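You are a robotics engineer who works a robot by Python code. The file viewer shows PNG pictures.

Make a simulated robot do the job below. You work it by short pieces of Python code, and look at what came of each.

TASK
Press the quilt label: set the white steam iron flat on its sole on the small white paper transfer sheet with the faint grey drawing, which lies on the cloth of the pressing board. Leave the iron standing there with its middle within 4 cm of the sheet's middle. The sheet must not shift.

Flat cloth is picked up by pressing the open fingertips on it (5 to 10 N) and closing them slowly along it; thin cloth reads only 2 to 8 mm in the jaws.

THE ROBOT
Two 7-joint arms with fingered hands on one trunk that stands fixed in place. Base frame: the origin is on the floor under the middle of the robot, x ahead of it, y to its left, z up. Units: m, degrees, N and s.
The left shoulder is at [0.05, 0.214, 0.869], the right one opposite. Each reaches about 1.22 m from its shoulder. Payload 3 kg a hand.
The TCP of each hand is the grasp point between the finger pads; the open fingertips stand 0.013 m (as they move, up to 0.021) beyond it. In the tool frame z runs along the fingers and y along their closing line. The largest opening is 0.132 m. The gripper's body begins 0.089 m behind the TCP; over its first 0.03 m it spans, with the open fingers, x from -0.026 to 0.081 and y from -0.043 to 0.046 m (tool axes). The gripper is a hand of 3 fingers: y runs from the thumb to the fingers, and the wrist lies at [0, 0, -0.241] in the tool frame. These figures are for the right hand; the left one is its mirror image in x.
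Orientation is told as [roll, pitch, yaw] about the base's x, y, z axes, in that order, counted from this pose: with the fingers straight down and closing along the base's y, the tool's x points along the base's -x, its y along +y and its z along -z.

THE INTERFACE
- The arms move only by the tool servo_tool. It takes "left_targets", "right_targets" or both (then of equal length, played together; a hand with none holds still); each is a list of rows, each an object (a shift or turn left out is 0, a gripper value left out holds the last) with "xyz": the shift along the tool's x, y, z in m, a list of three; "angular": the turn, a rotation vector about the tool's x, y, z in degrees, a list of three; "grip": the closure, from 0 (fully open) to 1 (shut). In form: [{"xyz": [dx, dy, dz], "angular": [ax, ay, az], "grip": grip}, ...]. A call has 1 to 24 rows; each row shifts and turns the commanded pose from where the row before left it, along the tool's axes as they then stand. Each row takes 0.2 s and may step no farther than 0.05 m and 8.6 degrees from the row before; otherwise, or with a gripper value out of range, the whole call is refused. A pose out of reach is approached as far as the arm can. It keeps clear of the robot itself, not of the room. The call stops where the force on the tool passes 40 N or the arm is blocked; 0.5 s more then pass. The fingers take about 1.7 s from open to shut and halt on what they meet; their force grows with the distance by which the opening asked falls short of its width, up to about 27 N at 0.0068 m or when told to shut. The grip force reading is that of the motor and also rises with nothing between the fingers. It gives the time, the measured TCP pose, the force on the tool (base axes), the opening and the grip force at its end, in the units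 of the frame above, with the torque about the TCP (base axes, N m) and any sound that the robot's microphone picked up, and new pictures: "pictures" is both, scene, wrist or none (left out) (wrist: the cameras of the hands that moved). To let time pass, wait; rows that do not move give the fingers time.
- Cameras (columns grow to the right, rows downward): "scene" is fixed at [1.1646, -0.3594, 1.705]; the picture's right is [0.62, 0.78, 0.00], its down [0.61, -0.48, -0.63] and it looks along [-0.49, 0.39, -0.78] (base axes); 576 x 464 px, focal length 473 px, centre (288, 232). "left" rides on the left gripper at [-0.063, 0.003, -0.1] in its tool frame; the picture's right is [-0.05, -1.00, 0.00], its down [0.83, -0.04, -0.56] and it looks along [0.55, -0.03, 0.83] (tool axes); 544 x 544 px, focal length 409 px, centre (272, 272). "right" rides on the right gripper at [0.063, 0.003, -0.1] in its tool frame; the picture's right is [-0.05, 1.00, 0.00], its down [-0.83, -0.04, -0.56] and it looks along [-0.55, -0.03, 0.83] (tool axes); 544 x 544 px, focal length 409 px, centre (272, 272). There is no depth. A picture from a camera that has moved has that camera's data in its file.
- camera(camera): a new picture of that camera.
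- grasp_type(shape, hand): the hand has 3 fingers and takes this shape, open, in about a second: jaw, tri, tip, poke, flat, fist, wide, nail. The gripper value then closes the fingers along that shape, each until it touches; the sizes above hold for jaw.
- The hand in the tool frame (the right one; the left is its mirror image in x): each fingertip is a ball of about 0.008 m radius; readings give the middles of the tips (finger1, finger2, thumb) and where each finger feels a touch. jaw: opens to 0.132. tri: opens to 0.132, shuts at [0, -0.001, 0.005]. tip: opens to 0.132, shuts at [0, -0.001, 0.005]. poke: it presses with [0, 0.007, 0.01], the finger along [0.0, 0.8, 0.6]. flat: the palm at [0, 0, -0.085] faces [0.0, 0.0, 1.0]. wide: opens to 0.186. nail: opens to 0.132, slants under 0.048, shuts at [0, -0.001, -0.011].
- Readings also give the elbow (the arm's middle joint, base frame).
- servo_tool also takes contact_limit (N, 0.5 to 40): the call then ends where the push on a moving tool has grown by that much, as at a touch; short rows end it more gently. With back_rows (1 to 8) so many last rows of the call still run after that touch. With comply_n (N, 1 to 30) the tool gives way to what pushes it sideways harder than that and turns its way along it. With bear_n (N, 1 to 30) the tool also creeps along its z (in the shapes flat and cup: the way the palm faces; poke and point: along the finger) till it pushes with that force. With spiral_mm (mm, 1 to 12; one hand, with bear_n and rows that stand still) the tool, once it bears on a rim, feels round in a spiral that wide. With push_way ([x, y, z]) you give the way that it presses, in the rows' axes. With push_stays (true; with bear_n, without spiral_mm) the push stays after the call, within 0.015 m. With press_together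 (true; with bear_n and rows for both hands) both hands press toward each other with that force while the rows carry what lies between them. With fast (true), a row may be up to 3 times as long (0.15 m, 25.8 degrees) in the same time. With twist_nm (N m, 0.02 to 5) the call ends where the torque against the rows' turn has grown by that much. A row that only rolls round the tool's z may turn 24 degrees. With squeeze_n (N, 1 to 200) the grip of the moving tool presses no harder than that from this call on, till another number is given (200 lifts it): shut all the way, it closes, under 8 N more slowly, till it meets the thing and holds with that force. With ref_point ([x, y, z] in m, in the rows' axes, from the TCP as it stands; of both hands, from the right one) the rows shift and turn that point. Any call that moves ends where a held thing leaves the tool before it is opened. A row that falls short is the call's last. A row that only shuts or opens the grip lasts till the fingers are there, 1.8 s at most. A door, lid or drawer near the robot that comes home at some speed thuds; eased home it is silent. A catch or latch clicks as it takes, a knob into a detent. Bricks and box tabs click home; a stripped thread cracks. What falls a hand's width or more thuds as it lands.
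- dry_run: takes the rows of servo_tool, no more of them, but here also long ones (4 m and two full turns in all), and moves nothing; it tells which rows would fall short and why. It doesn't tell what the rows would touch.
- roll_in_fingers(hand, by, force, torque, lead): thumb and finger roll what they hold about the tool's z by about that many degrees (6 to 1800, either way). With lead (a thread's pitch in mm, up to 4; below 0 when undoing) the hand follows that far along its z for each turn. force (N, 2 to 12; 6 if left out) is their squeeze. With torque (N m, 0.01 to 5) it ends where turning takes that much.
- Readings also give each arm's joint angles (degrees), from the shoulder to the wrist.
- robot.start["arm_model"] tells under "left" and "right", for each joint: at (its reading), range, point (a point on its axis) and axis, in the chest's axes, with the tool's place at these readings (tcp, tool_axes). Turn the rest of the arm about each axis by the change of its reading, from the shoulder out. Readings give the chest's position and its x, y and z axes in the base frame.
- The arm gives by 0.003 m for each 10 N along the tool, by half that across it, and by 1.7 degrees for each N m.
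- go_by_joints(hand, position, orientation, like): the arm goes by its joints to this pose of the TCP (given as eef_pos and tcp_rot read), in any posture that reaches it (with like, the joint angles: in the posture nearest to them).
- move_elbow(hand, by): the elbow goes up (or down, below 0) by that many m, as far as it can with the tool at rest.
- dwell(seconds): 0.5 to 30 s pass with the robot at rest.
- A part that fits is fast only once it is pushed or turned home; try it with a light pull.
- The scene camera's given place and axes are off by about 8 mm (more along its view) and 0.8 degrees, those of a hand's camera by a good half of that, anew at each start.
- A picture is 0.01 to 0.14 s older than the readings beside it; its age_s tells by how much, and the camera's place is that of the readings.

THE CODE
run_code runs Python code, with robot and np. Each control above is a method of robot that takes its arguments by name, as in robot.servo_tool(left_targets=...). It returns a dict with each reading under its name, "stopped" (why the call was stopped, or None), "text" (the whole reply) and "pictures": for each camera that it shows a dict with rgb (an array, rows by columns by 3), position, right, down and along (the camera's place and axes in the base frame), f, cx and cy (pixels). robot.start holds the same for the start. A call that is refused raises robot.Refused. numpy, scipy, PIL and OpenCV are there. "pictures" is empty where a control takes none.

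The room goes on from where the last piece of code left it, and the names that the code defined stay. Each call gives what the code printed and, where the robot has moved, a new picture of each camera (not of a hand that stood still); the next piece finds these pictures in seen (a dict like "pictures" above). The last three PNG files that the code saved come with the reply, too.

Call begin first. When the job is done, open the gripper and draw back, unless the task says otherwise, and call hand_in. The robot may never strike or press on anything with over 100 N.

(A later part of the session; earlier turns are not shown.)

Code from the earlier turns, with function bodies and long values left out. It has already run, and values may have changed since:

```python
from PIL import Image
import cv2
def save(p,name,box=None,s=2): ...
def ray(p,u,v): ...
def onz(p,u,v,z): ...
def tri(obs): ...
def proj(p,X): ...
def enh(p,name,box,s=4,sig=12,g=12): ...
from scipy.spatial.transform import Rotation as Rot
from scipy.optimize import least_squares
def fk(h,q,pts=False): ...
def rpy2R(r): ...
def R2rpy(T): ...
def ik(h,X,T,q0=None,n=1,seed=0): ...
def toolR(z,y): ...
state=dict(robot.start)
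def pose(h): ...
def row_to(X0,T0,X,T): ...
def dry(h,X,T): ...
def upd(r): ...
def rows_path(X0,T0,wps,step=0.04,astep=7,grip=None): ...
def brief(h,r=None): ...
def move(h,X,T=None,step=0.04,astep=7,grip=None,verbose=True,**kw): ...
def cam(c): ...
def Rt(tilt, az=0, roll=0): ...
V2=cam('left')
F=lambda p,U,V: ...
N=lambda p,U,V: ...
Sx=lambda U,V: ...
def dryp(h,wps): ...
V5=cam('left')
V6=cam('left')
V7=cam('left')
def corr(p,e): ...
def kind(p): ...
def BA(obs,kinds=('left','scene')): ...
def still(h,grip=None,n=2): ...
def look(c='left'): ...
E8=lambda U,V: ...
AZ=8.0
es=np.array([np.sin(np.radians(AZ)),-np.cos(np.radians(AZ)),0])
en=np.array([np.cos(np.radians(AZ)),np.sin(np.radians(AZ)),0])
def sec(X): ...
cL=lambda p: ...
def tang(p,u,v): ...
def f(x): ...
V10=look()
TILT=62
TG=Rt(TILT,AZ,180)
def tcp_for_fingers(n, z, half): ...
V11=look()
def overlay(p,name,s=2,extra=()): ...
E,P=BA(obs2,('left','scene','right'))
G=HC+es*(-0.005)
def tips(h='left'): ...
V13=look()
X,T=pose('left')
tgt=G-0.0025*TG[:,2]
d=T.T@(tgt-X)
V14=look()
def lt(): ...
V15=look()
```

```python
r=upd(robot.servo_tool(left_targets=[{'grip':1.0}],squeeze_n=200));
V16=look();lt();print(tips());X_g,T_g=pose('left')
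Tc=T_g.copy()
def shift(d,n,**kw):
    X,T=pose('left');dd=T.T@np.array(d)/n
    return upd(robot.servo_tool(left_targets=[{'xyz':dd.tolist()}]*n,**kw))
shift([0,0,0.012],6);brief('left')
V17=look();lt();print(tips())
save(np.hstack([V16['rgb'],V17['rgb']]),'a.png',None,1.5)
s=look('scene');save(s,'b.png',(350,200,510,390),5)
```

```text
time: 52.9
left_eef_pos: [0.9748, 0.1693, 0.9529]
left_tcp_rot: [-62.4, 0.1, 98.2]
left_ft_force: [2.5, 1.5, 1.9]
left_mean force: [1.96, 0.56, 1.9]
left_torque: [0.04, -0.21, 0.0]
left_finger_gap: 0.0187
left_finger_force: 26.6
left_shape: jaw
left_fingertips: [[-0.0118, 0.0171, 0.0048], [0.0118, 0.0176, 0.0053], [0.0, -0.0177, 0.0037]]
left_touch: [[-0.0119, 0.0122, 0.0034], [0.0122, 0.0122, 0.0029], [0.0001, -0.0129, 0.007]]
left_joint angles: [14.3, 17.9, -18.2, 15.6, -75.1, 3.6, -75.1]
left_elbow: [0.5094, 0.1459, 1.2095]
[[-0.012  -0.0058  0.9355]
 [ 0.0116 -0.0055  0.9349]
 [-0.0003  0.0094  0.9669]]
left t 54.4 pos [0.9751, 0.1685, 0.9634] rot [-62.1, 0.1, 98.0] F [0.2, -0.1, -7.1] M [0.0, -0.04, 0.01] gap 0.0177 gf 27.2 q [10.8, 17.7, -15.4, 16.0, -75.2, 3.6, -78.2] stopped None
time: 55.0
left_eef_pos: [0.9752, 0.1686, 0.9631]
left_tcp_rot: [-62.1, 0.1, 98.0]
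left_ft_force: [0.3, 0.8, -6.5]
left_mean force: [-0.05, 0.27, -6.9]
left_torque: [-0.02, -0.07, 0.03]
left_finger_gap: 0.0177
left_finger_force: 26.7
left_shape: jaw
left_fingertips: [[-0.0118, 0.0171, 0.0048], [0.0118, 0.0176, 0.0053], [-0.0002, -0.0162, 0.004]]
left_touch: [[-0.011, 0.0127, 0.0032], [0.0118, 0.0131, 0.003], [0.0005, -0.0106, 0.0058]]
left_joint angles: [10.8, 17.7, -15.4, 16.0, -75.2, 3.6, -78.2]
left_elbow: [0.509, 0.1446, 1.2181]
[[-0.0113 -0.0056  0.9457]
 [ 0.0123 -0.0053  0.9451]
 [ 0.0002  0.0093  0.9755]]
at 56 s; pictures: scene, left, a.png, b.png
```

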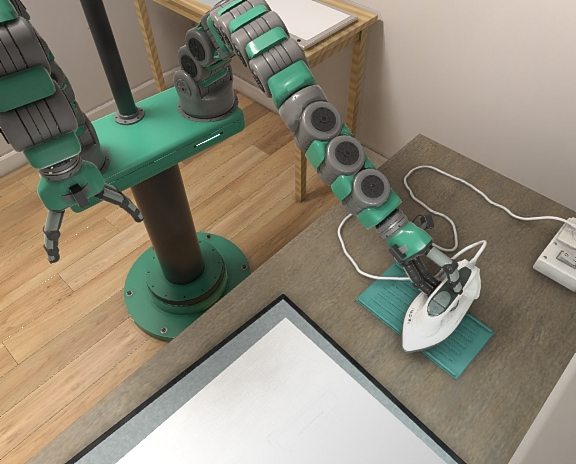

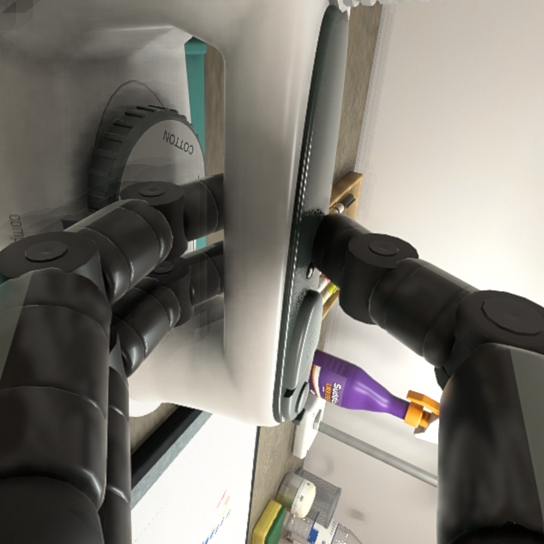

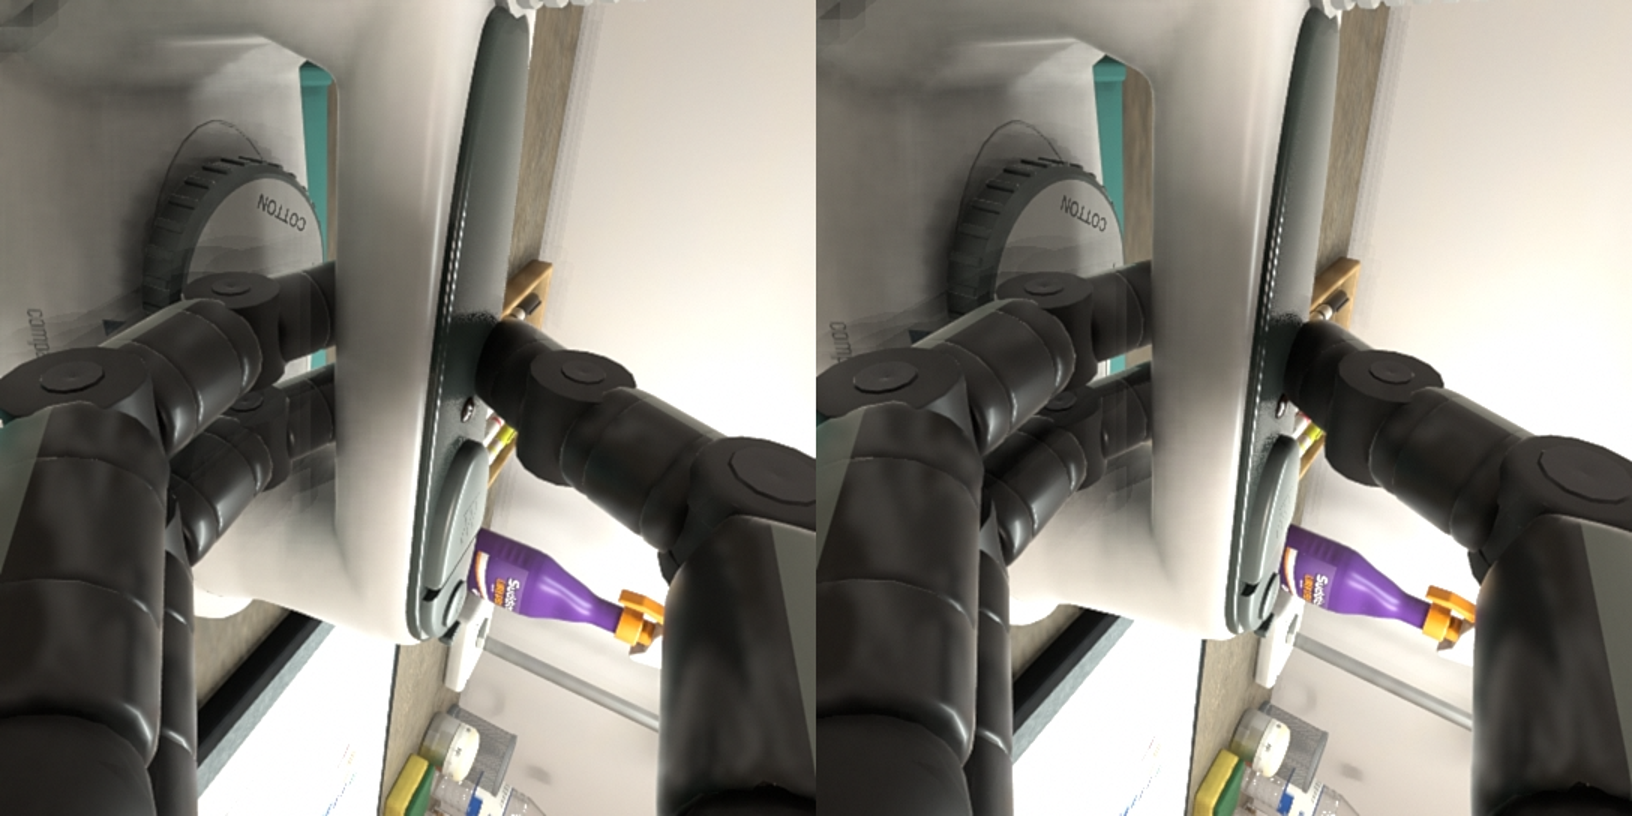

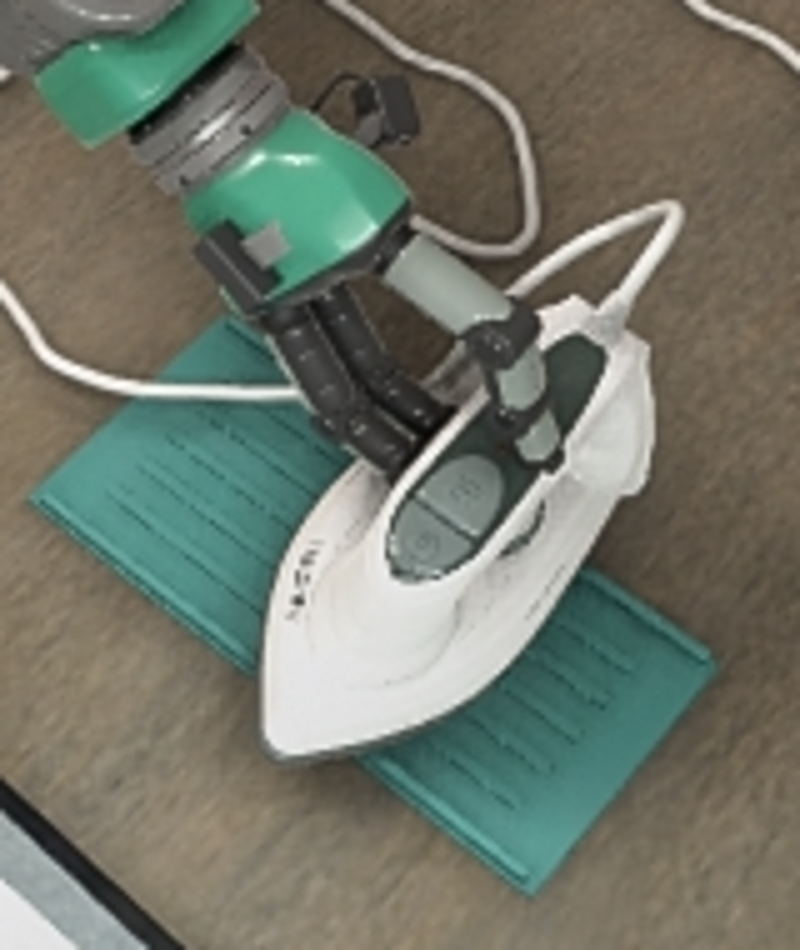

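```python
shift([0,0,0.048],8);brief('left')
def cam_pose_right(C,d,nat=(0.8,0,-0.6)):
    d=np.array(d,float);d/=np.linalg.norm(d);n=np.array(nat,float);n-=d*(n@d);n/=np.linalg.norm(n)
    a=np.arctan2(0.555,0.83);z=d*np.cos(a)+n*np.sin(a);x=-d*np.sin(a)+n*np.cos(a)
    T=np.c_[x,np.cross(z,x),z];return np.array(C)-T@np.array([0.063,0.003,-0.1]),T
XR,TR=cam_pose_right([0.90,-0.50,1.03],[0.22,0.92,-0.33],(0.8,0,-0.45));print(XR,TR)
W=[([0.68,-0.40,1.12],Rt(25,0,-30)),(XR+[-0.03,0,0.06],TR),(XR,TR)]
print(dryp('right',W))
```

```text
left t 57.7 pos [0.9746, 0.1687, 1.0116] rot [-62.1, 0.1, 98.1] F [0.3, 0.4, -6.7] M [-0.02, -0.05, -0.01] gap 0.0178 gf 27.1 q [-1.5, 16.8, -4.9, 16.5, -73.5, 4.2, -93.0] stopped None
[ 0.9301 -0.392   0.9924] [[ 0.5834 -0.4812  0.6543]
 [-0.7983 -0.1918  0.5709]
 [-0.1492 -0.8554 -0.496 ]]
right hand would fall short: row 2, 3 (row 2: joint 3, 7 at its end (1 is at the shoulder); short by 0.085 m and 64.0 degrees; another posture of the arm reaches the last pose)
at 58 s; pictures: scene, left
```

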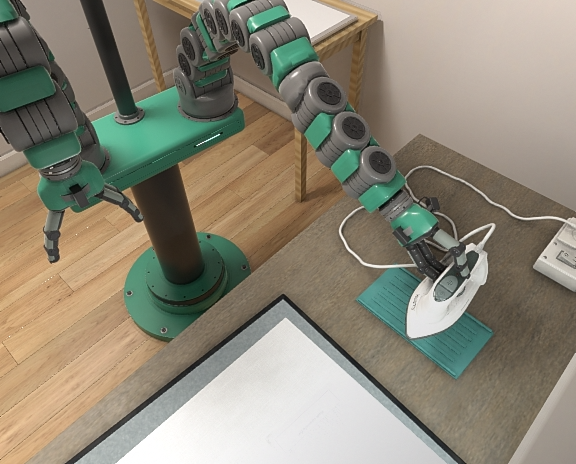

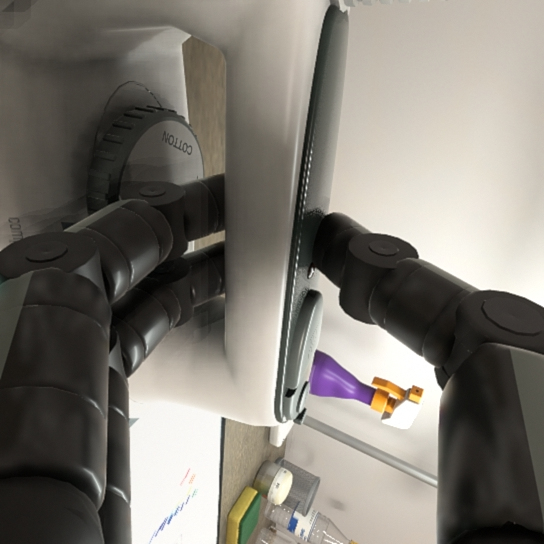

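```python
XR,TR=cam_pose_right([0.88,-0.50,1.04],[0.30,0.90,-0.33],(0.8,0,-0.5));print(XR,TR)
W=[([0.66,-0.38,1.12],Rt(20,0,0)),([0.75,-0.42,1.12],Rt(35,0,90)),(XR+[-0.03,0,0.06],TR),(XR,TR)]
print(dryp('right',W))
X0,T0=pose('right');rows=[]
for X,T in W: rows.append(row_to(X0,T0,X,T));X0,T0=np.array(X,float),T
print(robot.dry_run(right_targets=rows)['text'])
```

```text
[ 0.9194 -0.3951  1.0023] [[ 0.4963 -0.5253  0.6912]
 [-0.8502 -0.1331  0.5094]
 [-0.1756 -0.8405 -0.5126]]
every row is in reach
every row is in reach
right fingertips at the last pose, as now bent (base frame): [[0.89, -0.413, 0.936], [0.878, -0.392, 0.94], [0.961, -0.383, 1.064]]
at 58 s; pictures: scene
```

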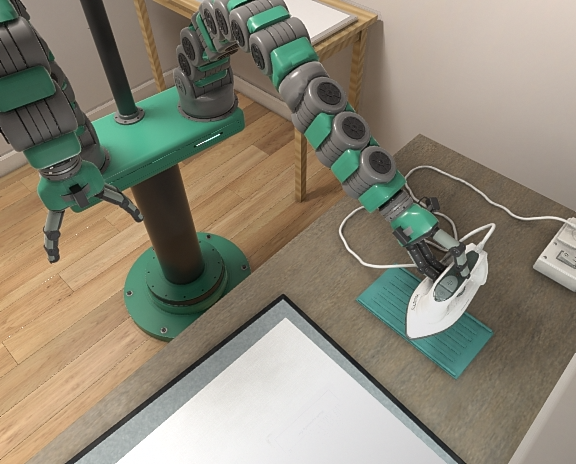

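```python
for w in W:
    r=move('right',*w)
    if r['stopped']:break
R1=look('right');brief('left');save(np.rot90(R1['rgb'],-1),'a.png',None,2)
```

```text
right t 60.9 pos [0.6592, -0.3798, 1.1218] rot [20.2, -0.2, -89.9] F [-0.4, 0.0, -0.6] M [0.0, -0.01, 0.01] gap 0.1317 gf 0.1 q [13.7, 6.9, 3.4, 17.5, -0.6, 23.2, -17.2] stopped None
right t 64.4 pos [0.7497, -0.4213, 1.1179] rot [-0.1, 34.8, 179.6] F [0.4, -0.3, -0.7] M [-0.02, -0.03, -0.03] gap 0.1317 gf 0.1 q [23.4, 8.9, -1.1, 17.3, 18.0, 17.5, 61.4] stopped None
right t 67.4 pos [0.8885, -0.3949, 1.0639] rot [-58.9, -10.1, 120.6] F [0.5, -0.2, -0.3] M [0.03, -0.03, 0.03] gap 0.1317 gf 0.1 q [12.2, 18.9, 12.3, 9.1, 45.9, 23.0, 108.2] stopped None
right t 68.2 pos [0.9199, -0.3942, 1.0025] rot [-58.5, -10.3, 120.5] F [-0.7, 0.4, 0.4] M [0.01, -0.01, 0.0] gap 0.1317 gf 0.0 q [10.4, 21.9, 12.6, 7.2, 49.1, 23.0, 107.2] stopped None
left t 68.8 pos [0.9748, 0.1685, 1.0118] rot [-62.1, 0.1, 98.1] F [0.2, -0.1, -7.1] M [-0.02, -0.09, 0.05] gap 0.0178 gf 27.0 q [-1.4, 16.8, -5.0, 16.5, -73.5, 4.2, -92.8] stopped None
at 69 s; pictures: scene, right, a.png
```

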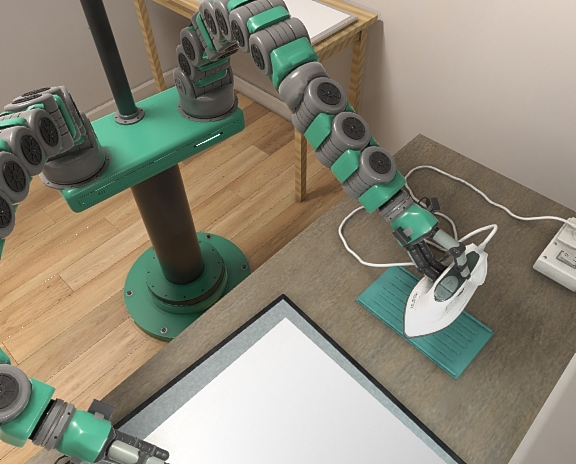

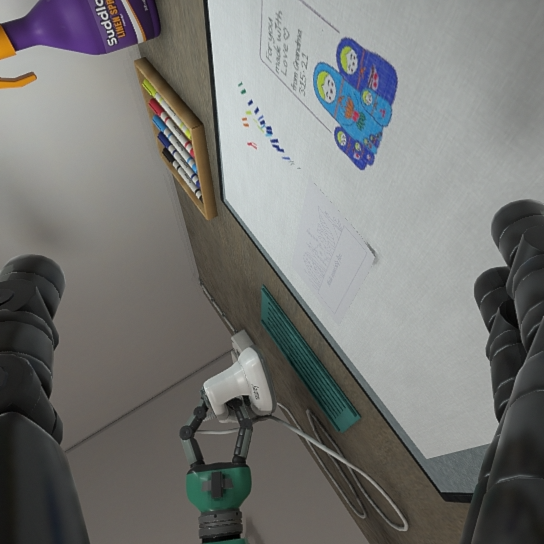

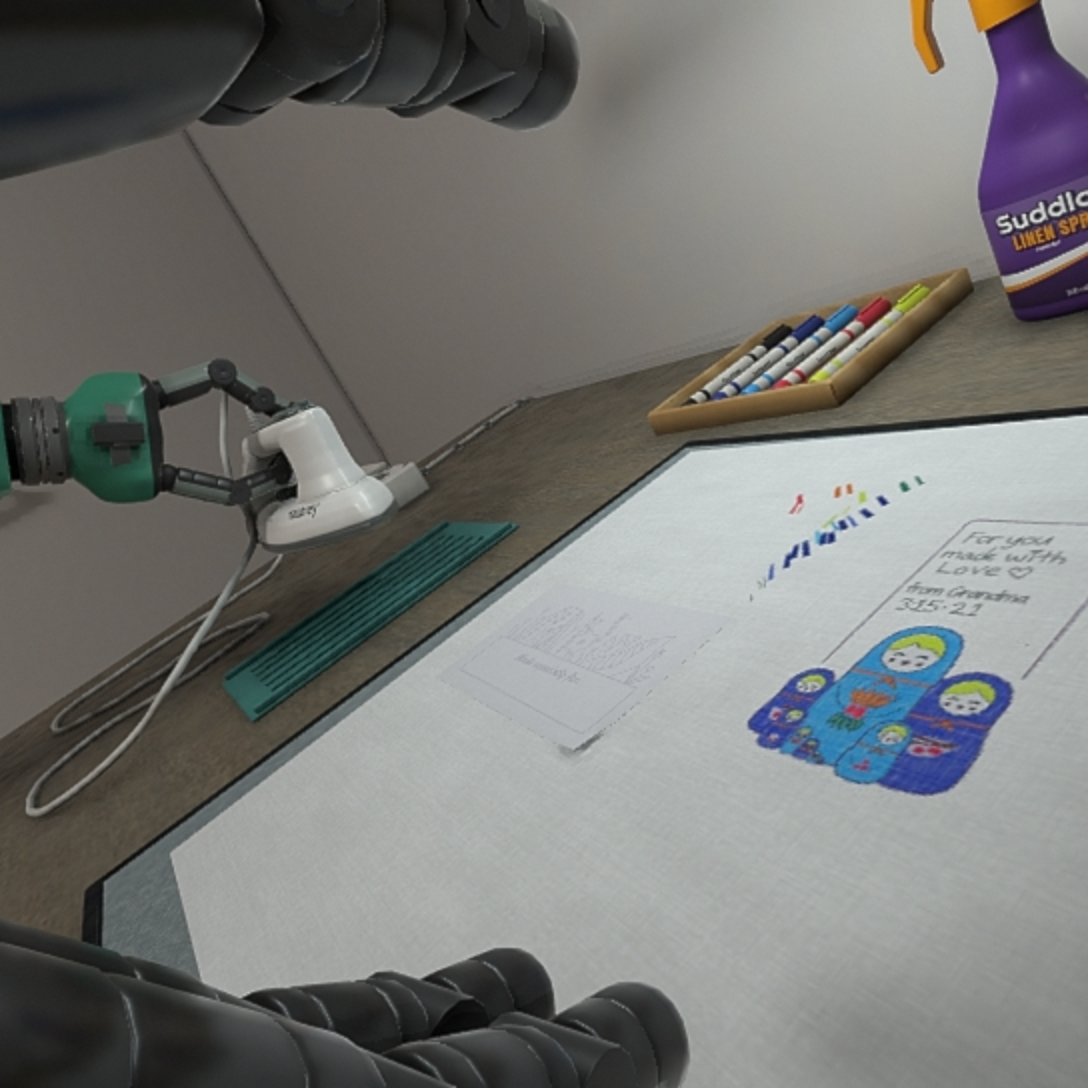

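```python
Va=look();
move('left',[0.975,0.02,1.015],Rt(TILT,5,180),step=0.012,astep=2)
Vb=look();lt()
save(np.hstack([V17['rgb'],Va['rgb'],Vb['rgb']]),'a.png',None,1)
def rview(p,name,center,half=0.17,W=900,H=700):
    # level, re-centred view from the right camera
    q=corr(p,E[p['cam']]);d=np.array(center)-q['position'];dist=np.linalg.norm(d);d/=dist
    rr=np.cross(d,[0,0,1.]);rr/=np.linalg.norm(rr);dn=np.cross(d,rr);f=W/2*dist/half
    K=np.array([[q['f'],0,q['cx']-.5],[0,q['f'],q['cy']-.5],[0,0,1]]);K2=np.array([[f,0,W/2-.5],[0,f,H/2-.5],[0,0,1]])
    Hm=K2@np.array([rr,dn,d])@np.c_[q['right'],q['down'],q['along']]@np.linalg.inv(K)
    im=cv2.warpPerspective(p['rgb'],Hm,(W,H),flags=cv2.INTER_CUBIC)
    if name: Image.fromarray(im).save(name)
    return dict(rgb=im,position=q['position'],right=rr,down=dn,along=d,f=f,cx=W/2,cy=H/2)
R2=look('right');Q2=rview(R2,'b.png',[0.98,0.0,0.96])
```

```text
left t 72.4 pos [0.9737, 0.0219, 1.0154] rot [-62.1, 0.2, 95.2] F [-0.6, 0.0, -7.5] M [0.0, -0.08, 0.03] gap 0.0176 gf 27.2 q [-14.7, 18.3, -3.0, 14.0, -64.2, 7.4, -101.9] stopped None
time: 73.1
left_eef_pos: [0.9739, 0.0221, 1.0158]
left_tcp_rot: [-62.2, 0.4, 95.0]
left_ft_force: [0.2, 0.1, -8.0]
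left_mean force: [0.06, 0.06, -6.86]
left_torque: [0.0, -0.06, -0.02]
left_finger_gap: 0.0176
left_finger_force: 26.5
left_shape: jaw
left_fingertips: [[-0.0118, 0.016, 0.0043], [0.0119, 0.0154, 0.0035], [0.0, -0.0161, 0.004]]
left_touch: [[-0.0115, 0.0113, 0.0031], [0.0115, 0.0111, 0.0028], [-0.0004, -0.011, 0.0061]]
left_joint angles: [-14.7, 18.3, -3.1, 14.0, -64.2, 7.4, -101.8]
left_elbow: [0.5008, 0.0621, 1.2446]
at 74 s; pictures: scene, left, a.png, b.png
```

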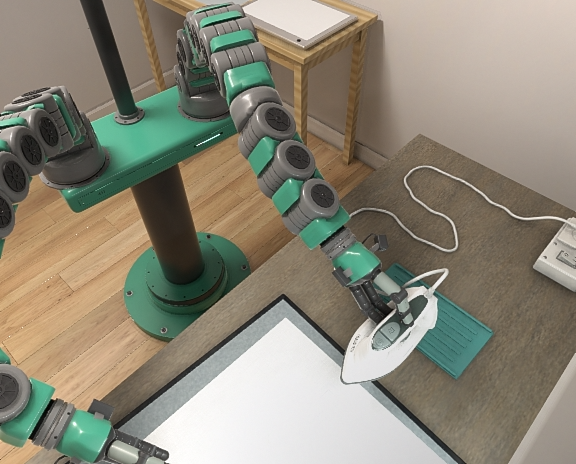

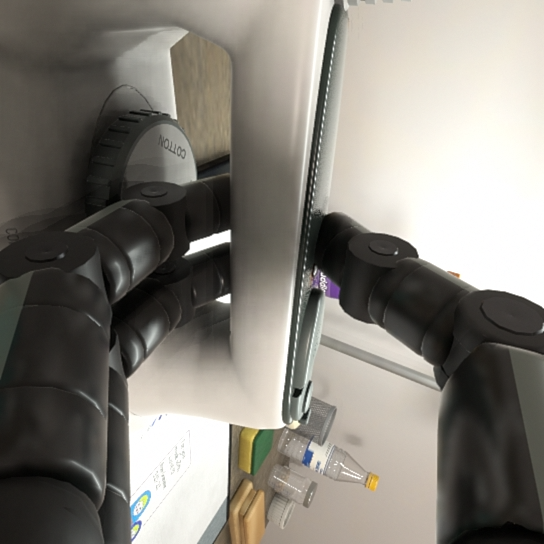

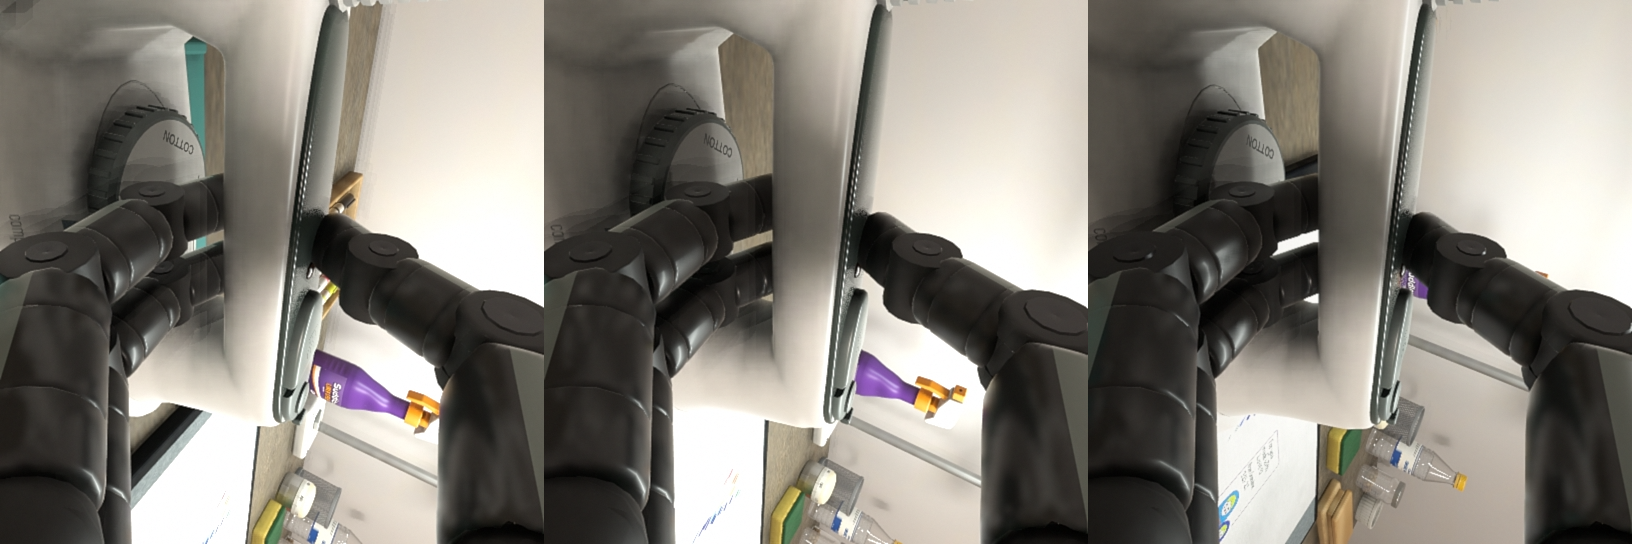

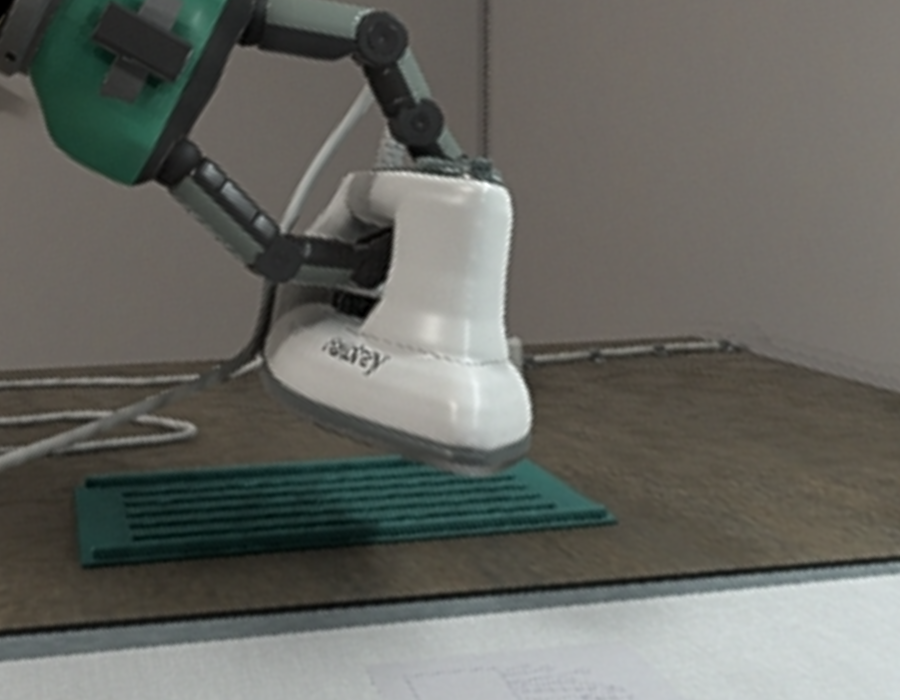

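```python
Sb=look('scene');save(Sb,'a.png',(330,260,460,395),7)
save(Vb,'b.png',(0,0,400,460),2.5)
rview(R2,'c.png',[0.975,-0.02,0.98],half=0.09)
```

```text
at 74 s; pictures: scene, a.png, b.png, c.png
```

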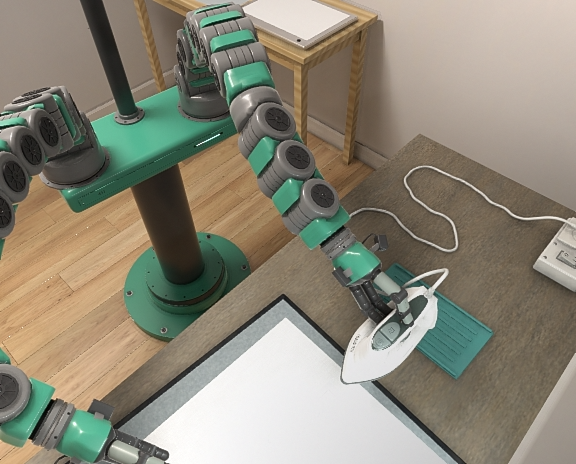

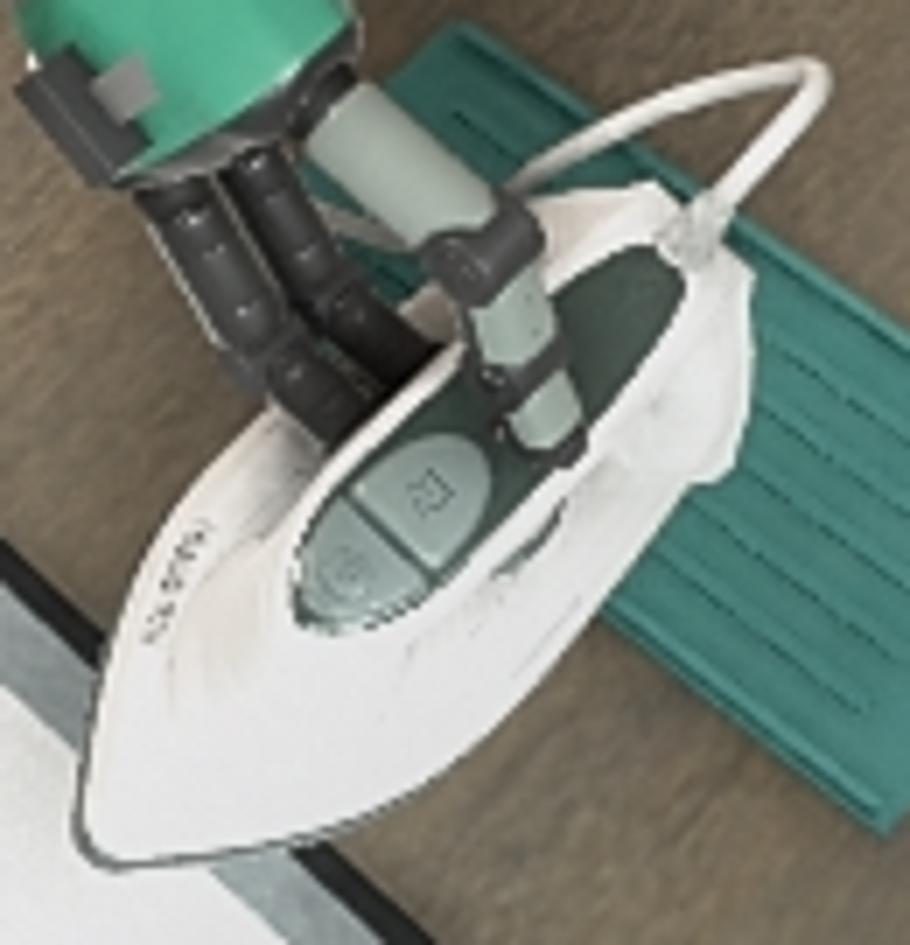

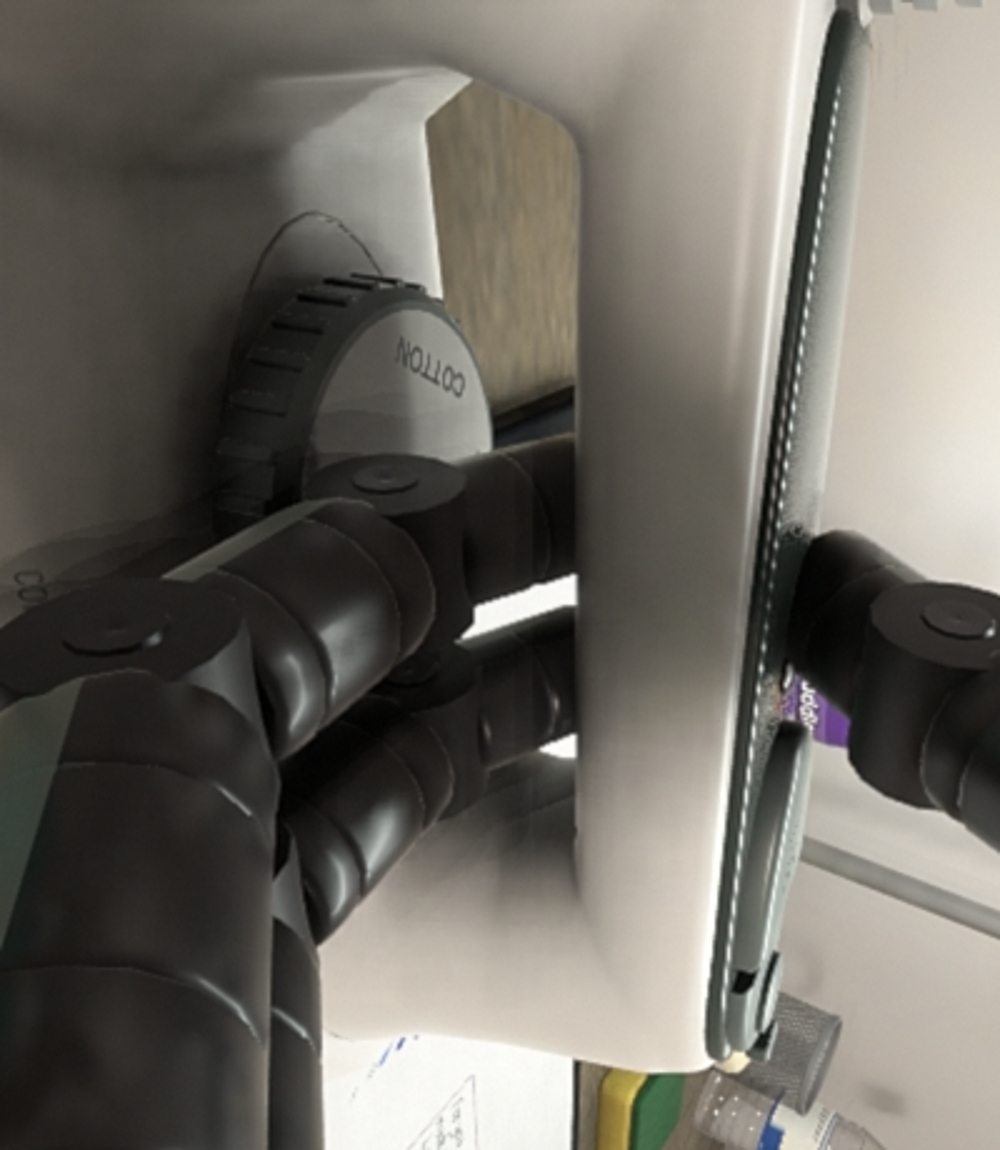

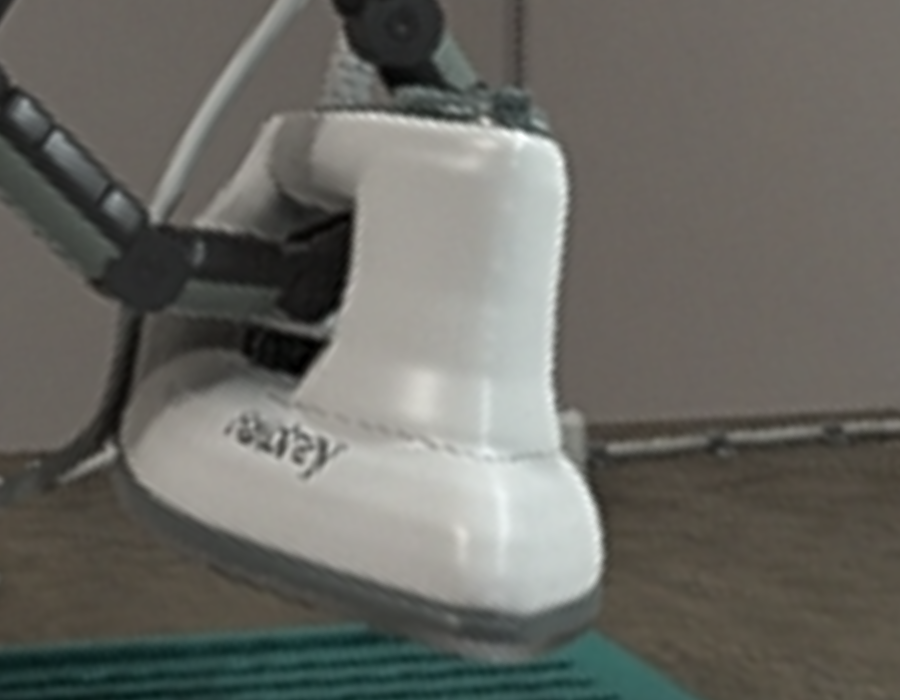

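```python
M=dict(led=P['led'],btn=P['btn'],btn2=P['btn2'],tip=P['tip'],cord=P['cord'],mark=P['mark'])
cq=lambda o:(corr(o[0],E[kind(o[0])]),o[1],o[2])
zd=P['off'][2]
M['C']=np.mean([onz(cL(V14),411/2,299/2,zd),onz(cL(V13),373/2,286/2,zd),onz(cL(V11),479/2,207/2,zd)],0)
M['N']=np.mean([onz(cL(V14),358/2,268/2,zd),onz(cL(V13),318/2,256/2,zd),onz(cL(V11),449/2,180/2,zd)],0)
M['tab'],e=tri([cq(N(V14,601,848)),cq(N(V7,699,462)),cq(F(V2,677,487)),cq(N(V6,626,375)),cq(N(V10,533,487))]);print(e)
M['c'],e=tri([cq(N(V14,57,415)),cq(N(V11,257,268)),cq(N(V10,277,205)),cq(N(V13,13,398))]);print(e)
M['H'],e=tri([cq(F(V2,620,652)),cq(N(V5,811,528)),cq(N(V7,612,593)),cq(N(V10,313,393))]);print(e)
M['y'],e=tri([cq(F(V2,673,637)),cq(N(V5,795,449)),cq(N(V7,674,567)),cq(N(V10,339,454))]);print(e)
# right camera correction from the sheet marks seen in R1
r1=lambda U,V:(R1,V/2,544-U/2)
def fitcam(p,ob):
    def f(e):
        q=corr(p,e);return np.r_[np.concatenate([proj(q,X)-uv for X,uv in ob]),e[:3]/0.004,e[3:]/0.008]
    r=least_squares(f,np.zeros(6),x_scale=0.01);print(np.round(r.fun,1));return r.x
E['right']=fitcam(R1,[(P[k],np.array(r1(*uv)[1:])) for k,uv in dict(m1=(222,680),m2=(252,720),m3=(518,524),clothN=(171,851),clothF=(689,452),dot=(751,597),sB=(577,751),fB=(584,733)).items()])
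print(E['right'][:3],np.degrees(E['right'][3:]))
def pnp(ob,x0=None):
    def f(x):
        Rm=Rot.from_rotvec(x[3:]).as_matrix();return np.concatenate([proj(q,Rm@(M[k]-G)+x[:3])-[u,v] for k,(q,u,v) in ob])
    r=least_squares(f,np.r_[pose('left')[0],0,0,0] if x0 is None else x0,x_scale=0.01,loss='soft_l1')
    Rm=Rot.from_rotvec(r.x[3:]).as_matrix();s2,n2=Rm@es,Rm@en
    print('handle',r.x[:3],'az %.1f'%np.degrees(np.arctan2(s2[0],-s2[1])),'nose up %.1f'%np.degrees(np.arcsin(s2[2])),'far side up %.1f'%np.degrees(np.arcsin(n2[2])),np.round(np.linalg.norm(r.fun.reshape(-1,2),axis=1),1))
    return r.x[:3],Rm
def oL(p,d,s=1): return [(k,cq((p,u/s,v/s))) for k,(u,v) in d.items()]
obL=oL(Vb,dict(C=(459,385),N=(402,351),tab=(762,1045),c=(26,578),led=(787,678)),2.5)
obS=[(k,cq((Sb,330+u/7,260+v/7))) for k,(u,v) in dict(btn=(430,492),btn2=(348,572),tip=(90,856),cord=(688,243),led=(499,432)).items()]
Q3=rview(R2,'c.png',[0.975,-0.02,0.98],half=0.09)
pnp(obL);pnp(obL+obS)
print(pose('left')[0])
```

```text
[0.0003 0.0009 0.0018 0.0013 0.0006]
[0.0005 0.0005 0.0005 0.0013]
[0.0004 0.0005 0.0009 0.0005]
[0.0006 0.0007 0.0011 0.0002]
[ 0.6  0.3 -0.5 -1.   0.3 -0.9  0.6  0.6 -0.5  1.4  0.4 -1.2  0.4  0.8
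 -1.3 -0.2 -0.7 -0.4 -0.9  0.4  0.6 -1.3]
[-0.003  -0.0015 -0.0038] [ 0.1953  0.2587 -0.5753]
handle [0.9759 0.021  1.0155] az 5.3 nose up 0.6 far side up -10.3 [0.5 0.5 0.7 0.9 2. ]
handle [0.9761 0.0209 1.0154] az 5.2 nose up 0.7 far side up -10.3 [0.4 0.5 0.7 0.6 2.3 0.2 0.6 0.6 1.3 1. ]
[0.9739 0.0221 1.0158]
at 74 s; pictures: c.png
```

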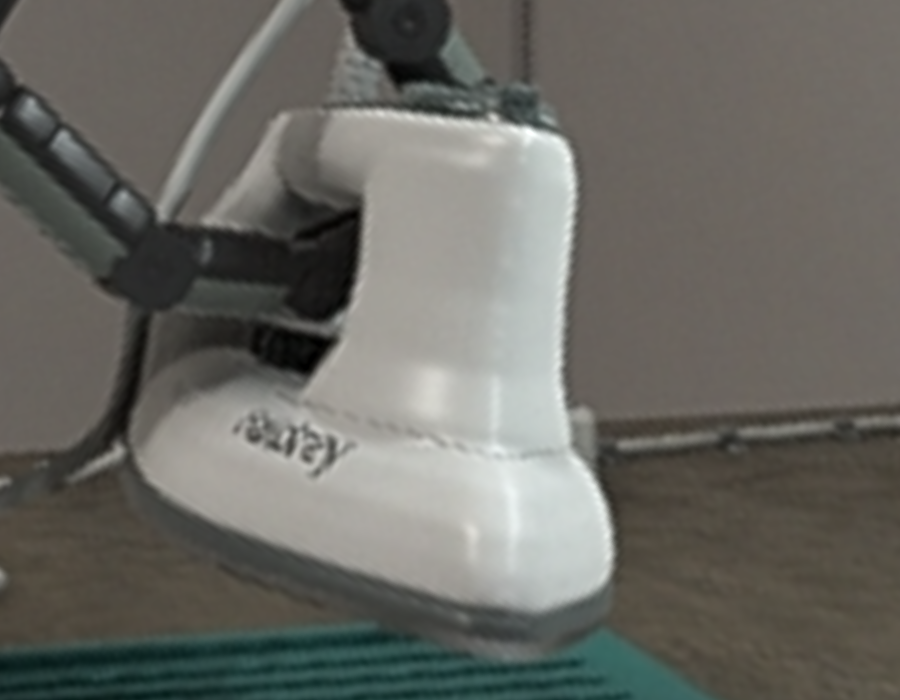

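```python
SC=(P['sA']+P['sD']+P['sB']+P['sC'])/4
Xt=np.array([0.9825,-0.156,1.005]);Tt=Rt(72.5,3,180)
print(dryp('left',[(Xt,Tt),(Xt-[0,0,0.05],Rt(77,3,180))]))
```

```text
every row is in reach
at 74 s; pictures: scene
```

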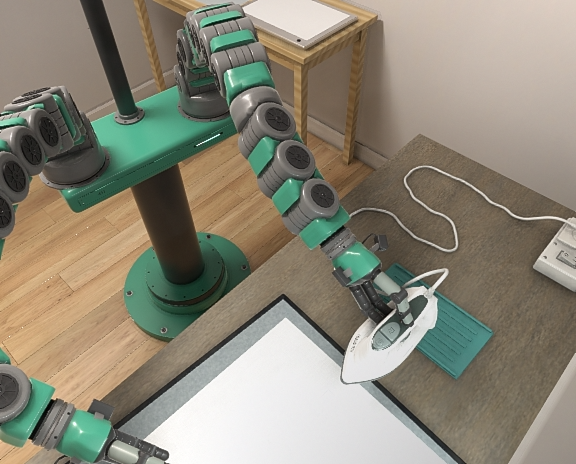

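```python
move('left',[0.9825,-0.156,1.008],Rt(63,3,180),step=0.01,astep=2)
Vc=look();lt()
Rc=dict(cam('right'));Rc['cam']='right';Sc=dict(cam('scene'));Sc['cam']='scene'
save(Vc,'a.png',(0,0,400,460),2.5)
rview(Rc,'b.png',[0.96,-0.16,0.94],half=0.15)
save(Sc,'c.png',(200,200,500,464),3.5)
```

```text
left t 78.3 pos [0.983, -0.1569, 1.0076] rot [-62.5, -0.2, 92.8] F [0.5, 0.8, -7.8] M [0.01, -0.12, -0.03] gap 0.0176 gf 27.4 q [-25.0, 24.7, -3.9, 4.4, -47.3, 14.2, -121.3] stopped None
time: 78.9
left_eef_pos: [0.983, -0.1565, 1.0073]
left_tcp_rot: [-62.6, -0.2, 92.8]
left_ft_force: [0.5, 0.7, -7.2]
left_mean force: [-0.15, -0.05, -6.96]
left_torque: [0.03, -0.09, -0.02]
left_finger_gap: 0.0176
left_finger_force: 27.0
left_shape: jaw
left_fingertips: [[-0.0118, 0.016, 0.0043], [0.0119, 0.0154, 0.0035], [0.0, -0.0161, 0.004]]
left_touch: [[-0.0124, 0.0108, 0.0032], [0.0106, 0.0118, 0.0027], [0.0004, -0.0101, 0.0044]]
left_joint angles: [-25.0, 24.7, -3.9, 4.4, -47.5, 14.1, -121.1]
left_elbow: [0.5113, -0.0503, 1.1641]
at 79 s; pictures: scene, left, a.png, b.png, c.png
```

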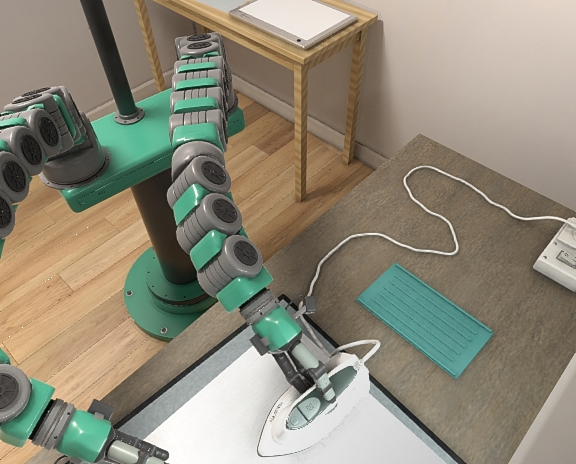

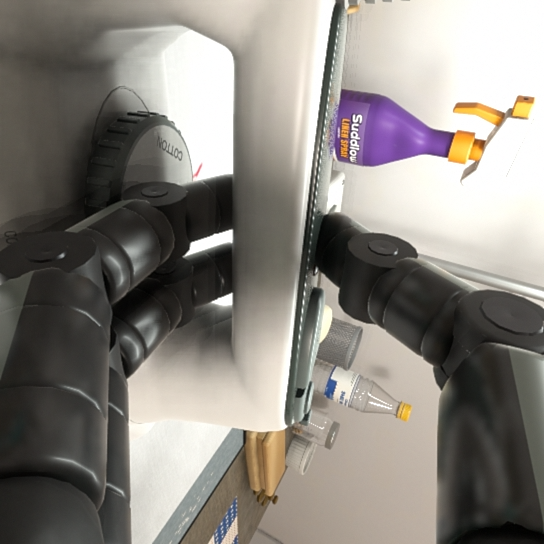

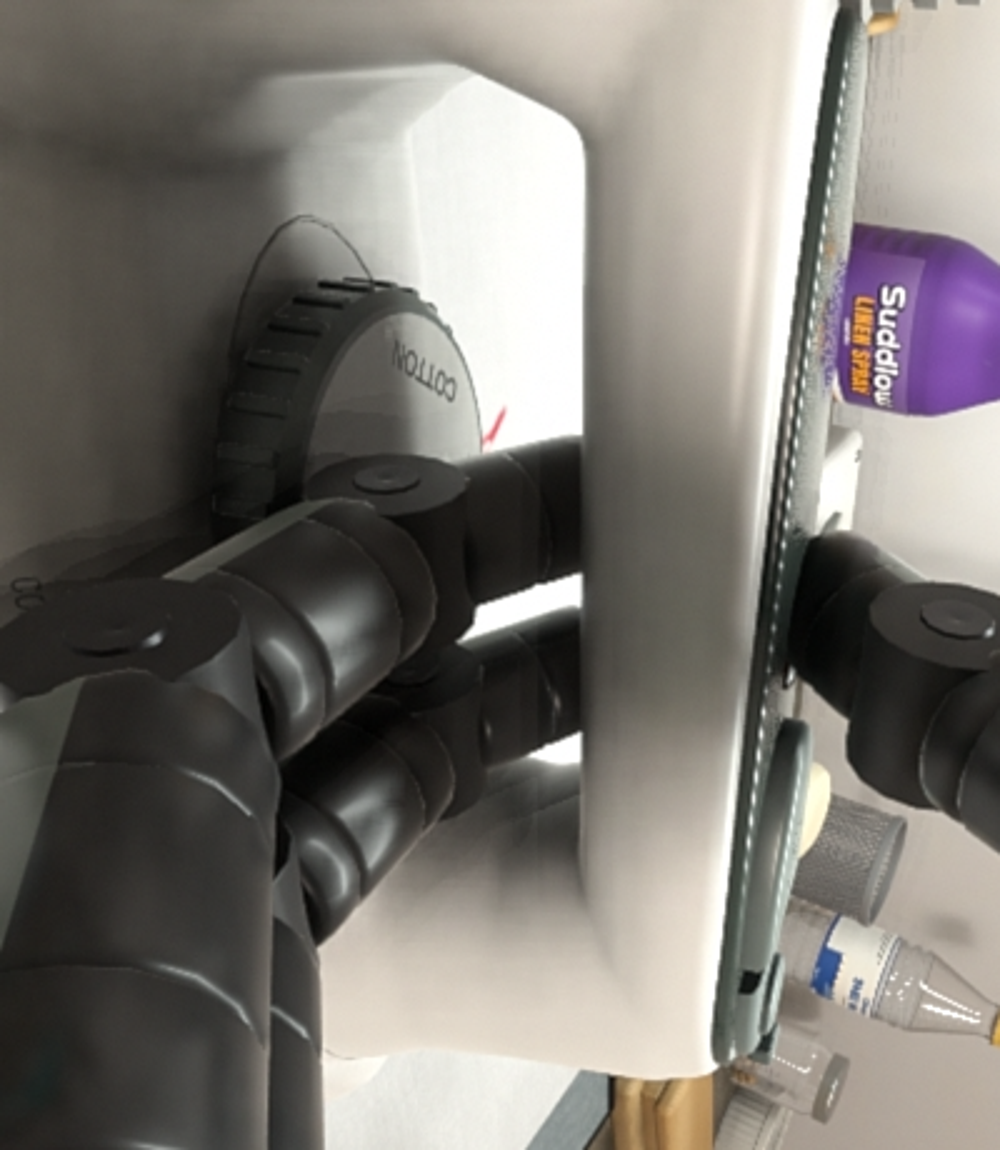

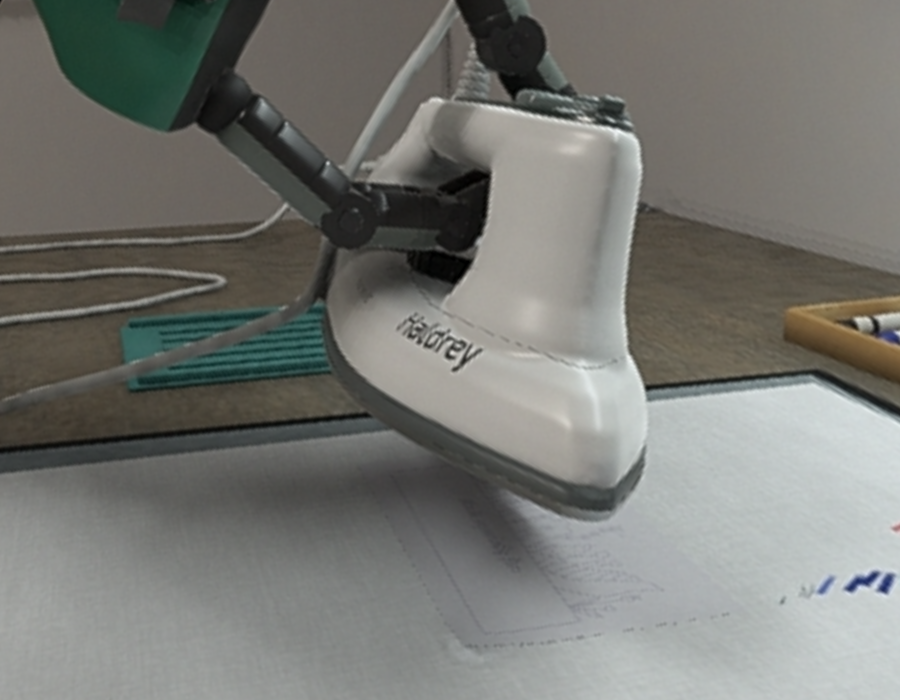

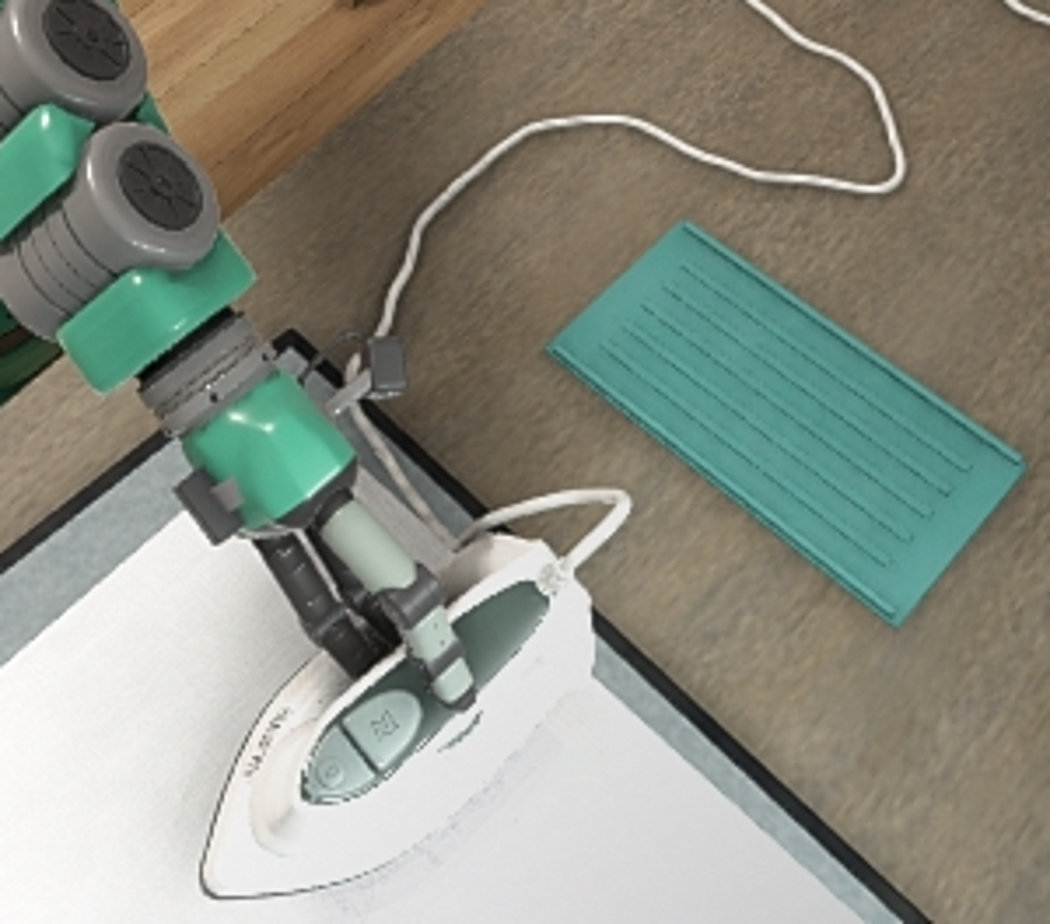

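```python
featc=dict(C=(450,390),N=(397,355),tab=(766,1047),c=(24,584),led=(789,678))
obS=[(k,cq((Sc,200+u/3.5,200+v/3.5))) for k,(u,v) in dict(btn=(386,725),btn2=(332,772),tip=(207,890),cord=(549,580)).items()]
Hx,Rm=pnp(oL(Vc,featc,2.5)+obS)
Hx,Rm=pnp(oL(Vc,featc,2.5))
def hp(p):
    g=cv2.cvtColor(cv2.resize(p['rgb'],None,fx=2.5,fy=2.5,interpolation=cv2.INTER_CUBIC),cv2.COLOR_RGB2GRAY).astype(np.float32)
    g=np.log(g+10);g=cv2.GaussianBlur(g,(0,0),1.2)-cv2.GaussianBlur(g,(0,0),8);return np.pad(g,60,mode='edge')
def track(p0,f0,p1):
    a,b=hp(p0),hp(p1);out={}
    for k,(u,v) in f0.items():
        if k=='led':continue
        u,v=int(round(u))+60,int(round(v))+60;w=dict(C=20,N=22,tab=14,c=14)[k];du,dv=dict(C=(-4,0),N=(6,3),tab=(-8,-2),c=(0,-3))[k]
        t=a[v+dv-w:v+dv+w+1,u+du-w:u+du+w+1];m=22
        s=b[v+dv-w-m:v+dv+w+m+1,u+du-w-m:u+du+w+m+1];r=cv2.matchTemplate(s,t,cv2.TM_CCOEFF_NORMED);_,mx,_,loc=cv2.minMaxLoc(r)
        out[k]=(u-60+loc[0]-m,v-60+loc[1]-m);print(k,out[k],round(mx,2),end='; ')
    print();return out
def level_target(Hx,Rm,Hgoal,az=3.0,extra=0):
    X,T=pose('left')
    Rg=Rot.from_euler('z',az-AZ,degrees=True).as_matrix()@Rot.from_rotvec(es*np.radians(-extra)).as_matrix()
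    D=Rg@Rm.T
    return np.array(Hgoal)+D@(X-Hx),D@T
Xl,Tl=level_target(Hx,Rm,[0.9845,-0.156,0.982]);print(Xl,R2rpy(Tl));print(dryp('left',[(Xl,Tl),(Xl-[0,0,0.025],Tl)]))
```

```text
handle [ 0.9842 -0.1568  1.0055] az 2.0 nose up 0.8 far side up -12.2 [0.9 0.4 0.9 1.  3.8 0.7 1.  1.  1. ]
handle [ 0.9841 -0.1567  1.0057] az 1.8 nose up 0.8 far side up -12.5 [0.7 0.4 0.9 1.  3.9]
[ 0.983  -0.1559  0.9833] [-75.1329  -0.7754  94.223 ]
every row is in reach
at 79 s; pictures: scene
```

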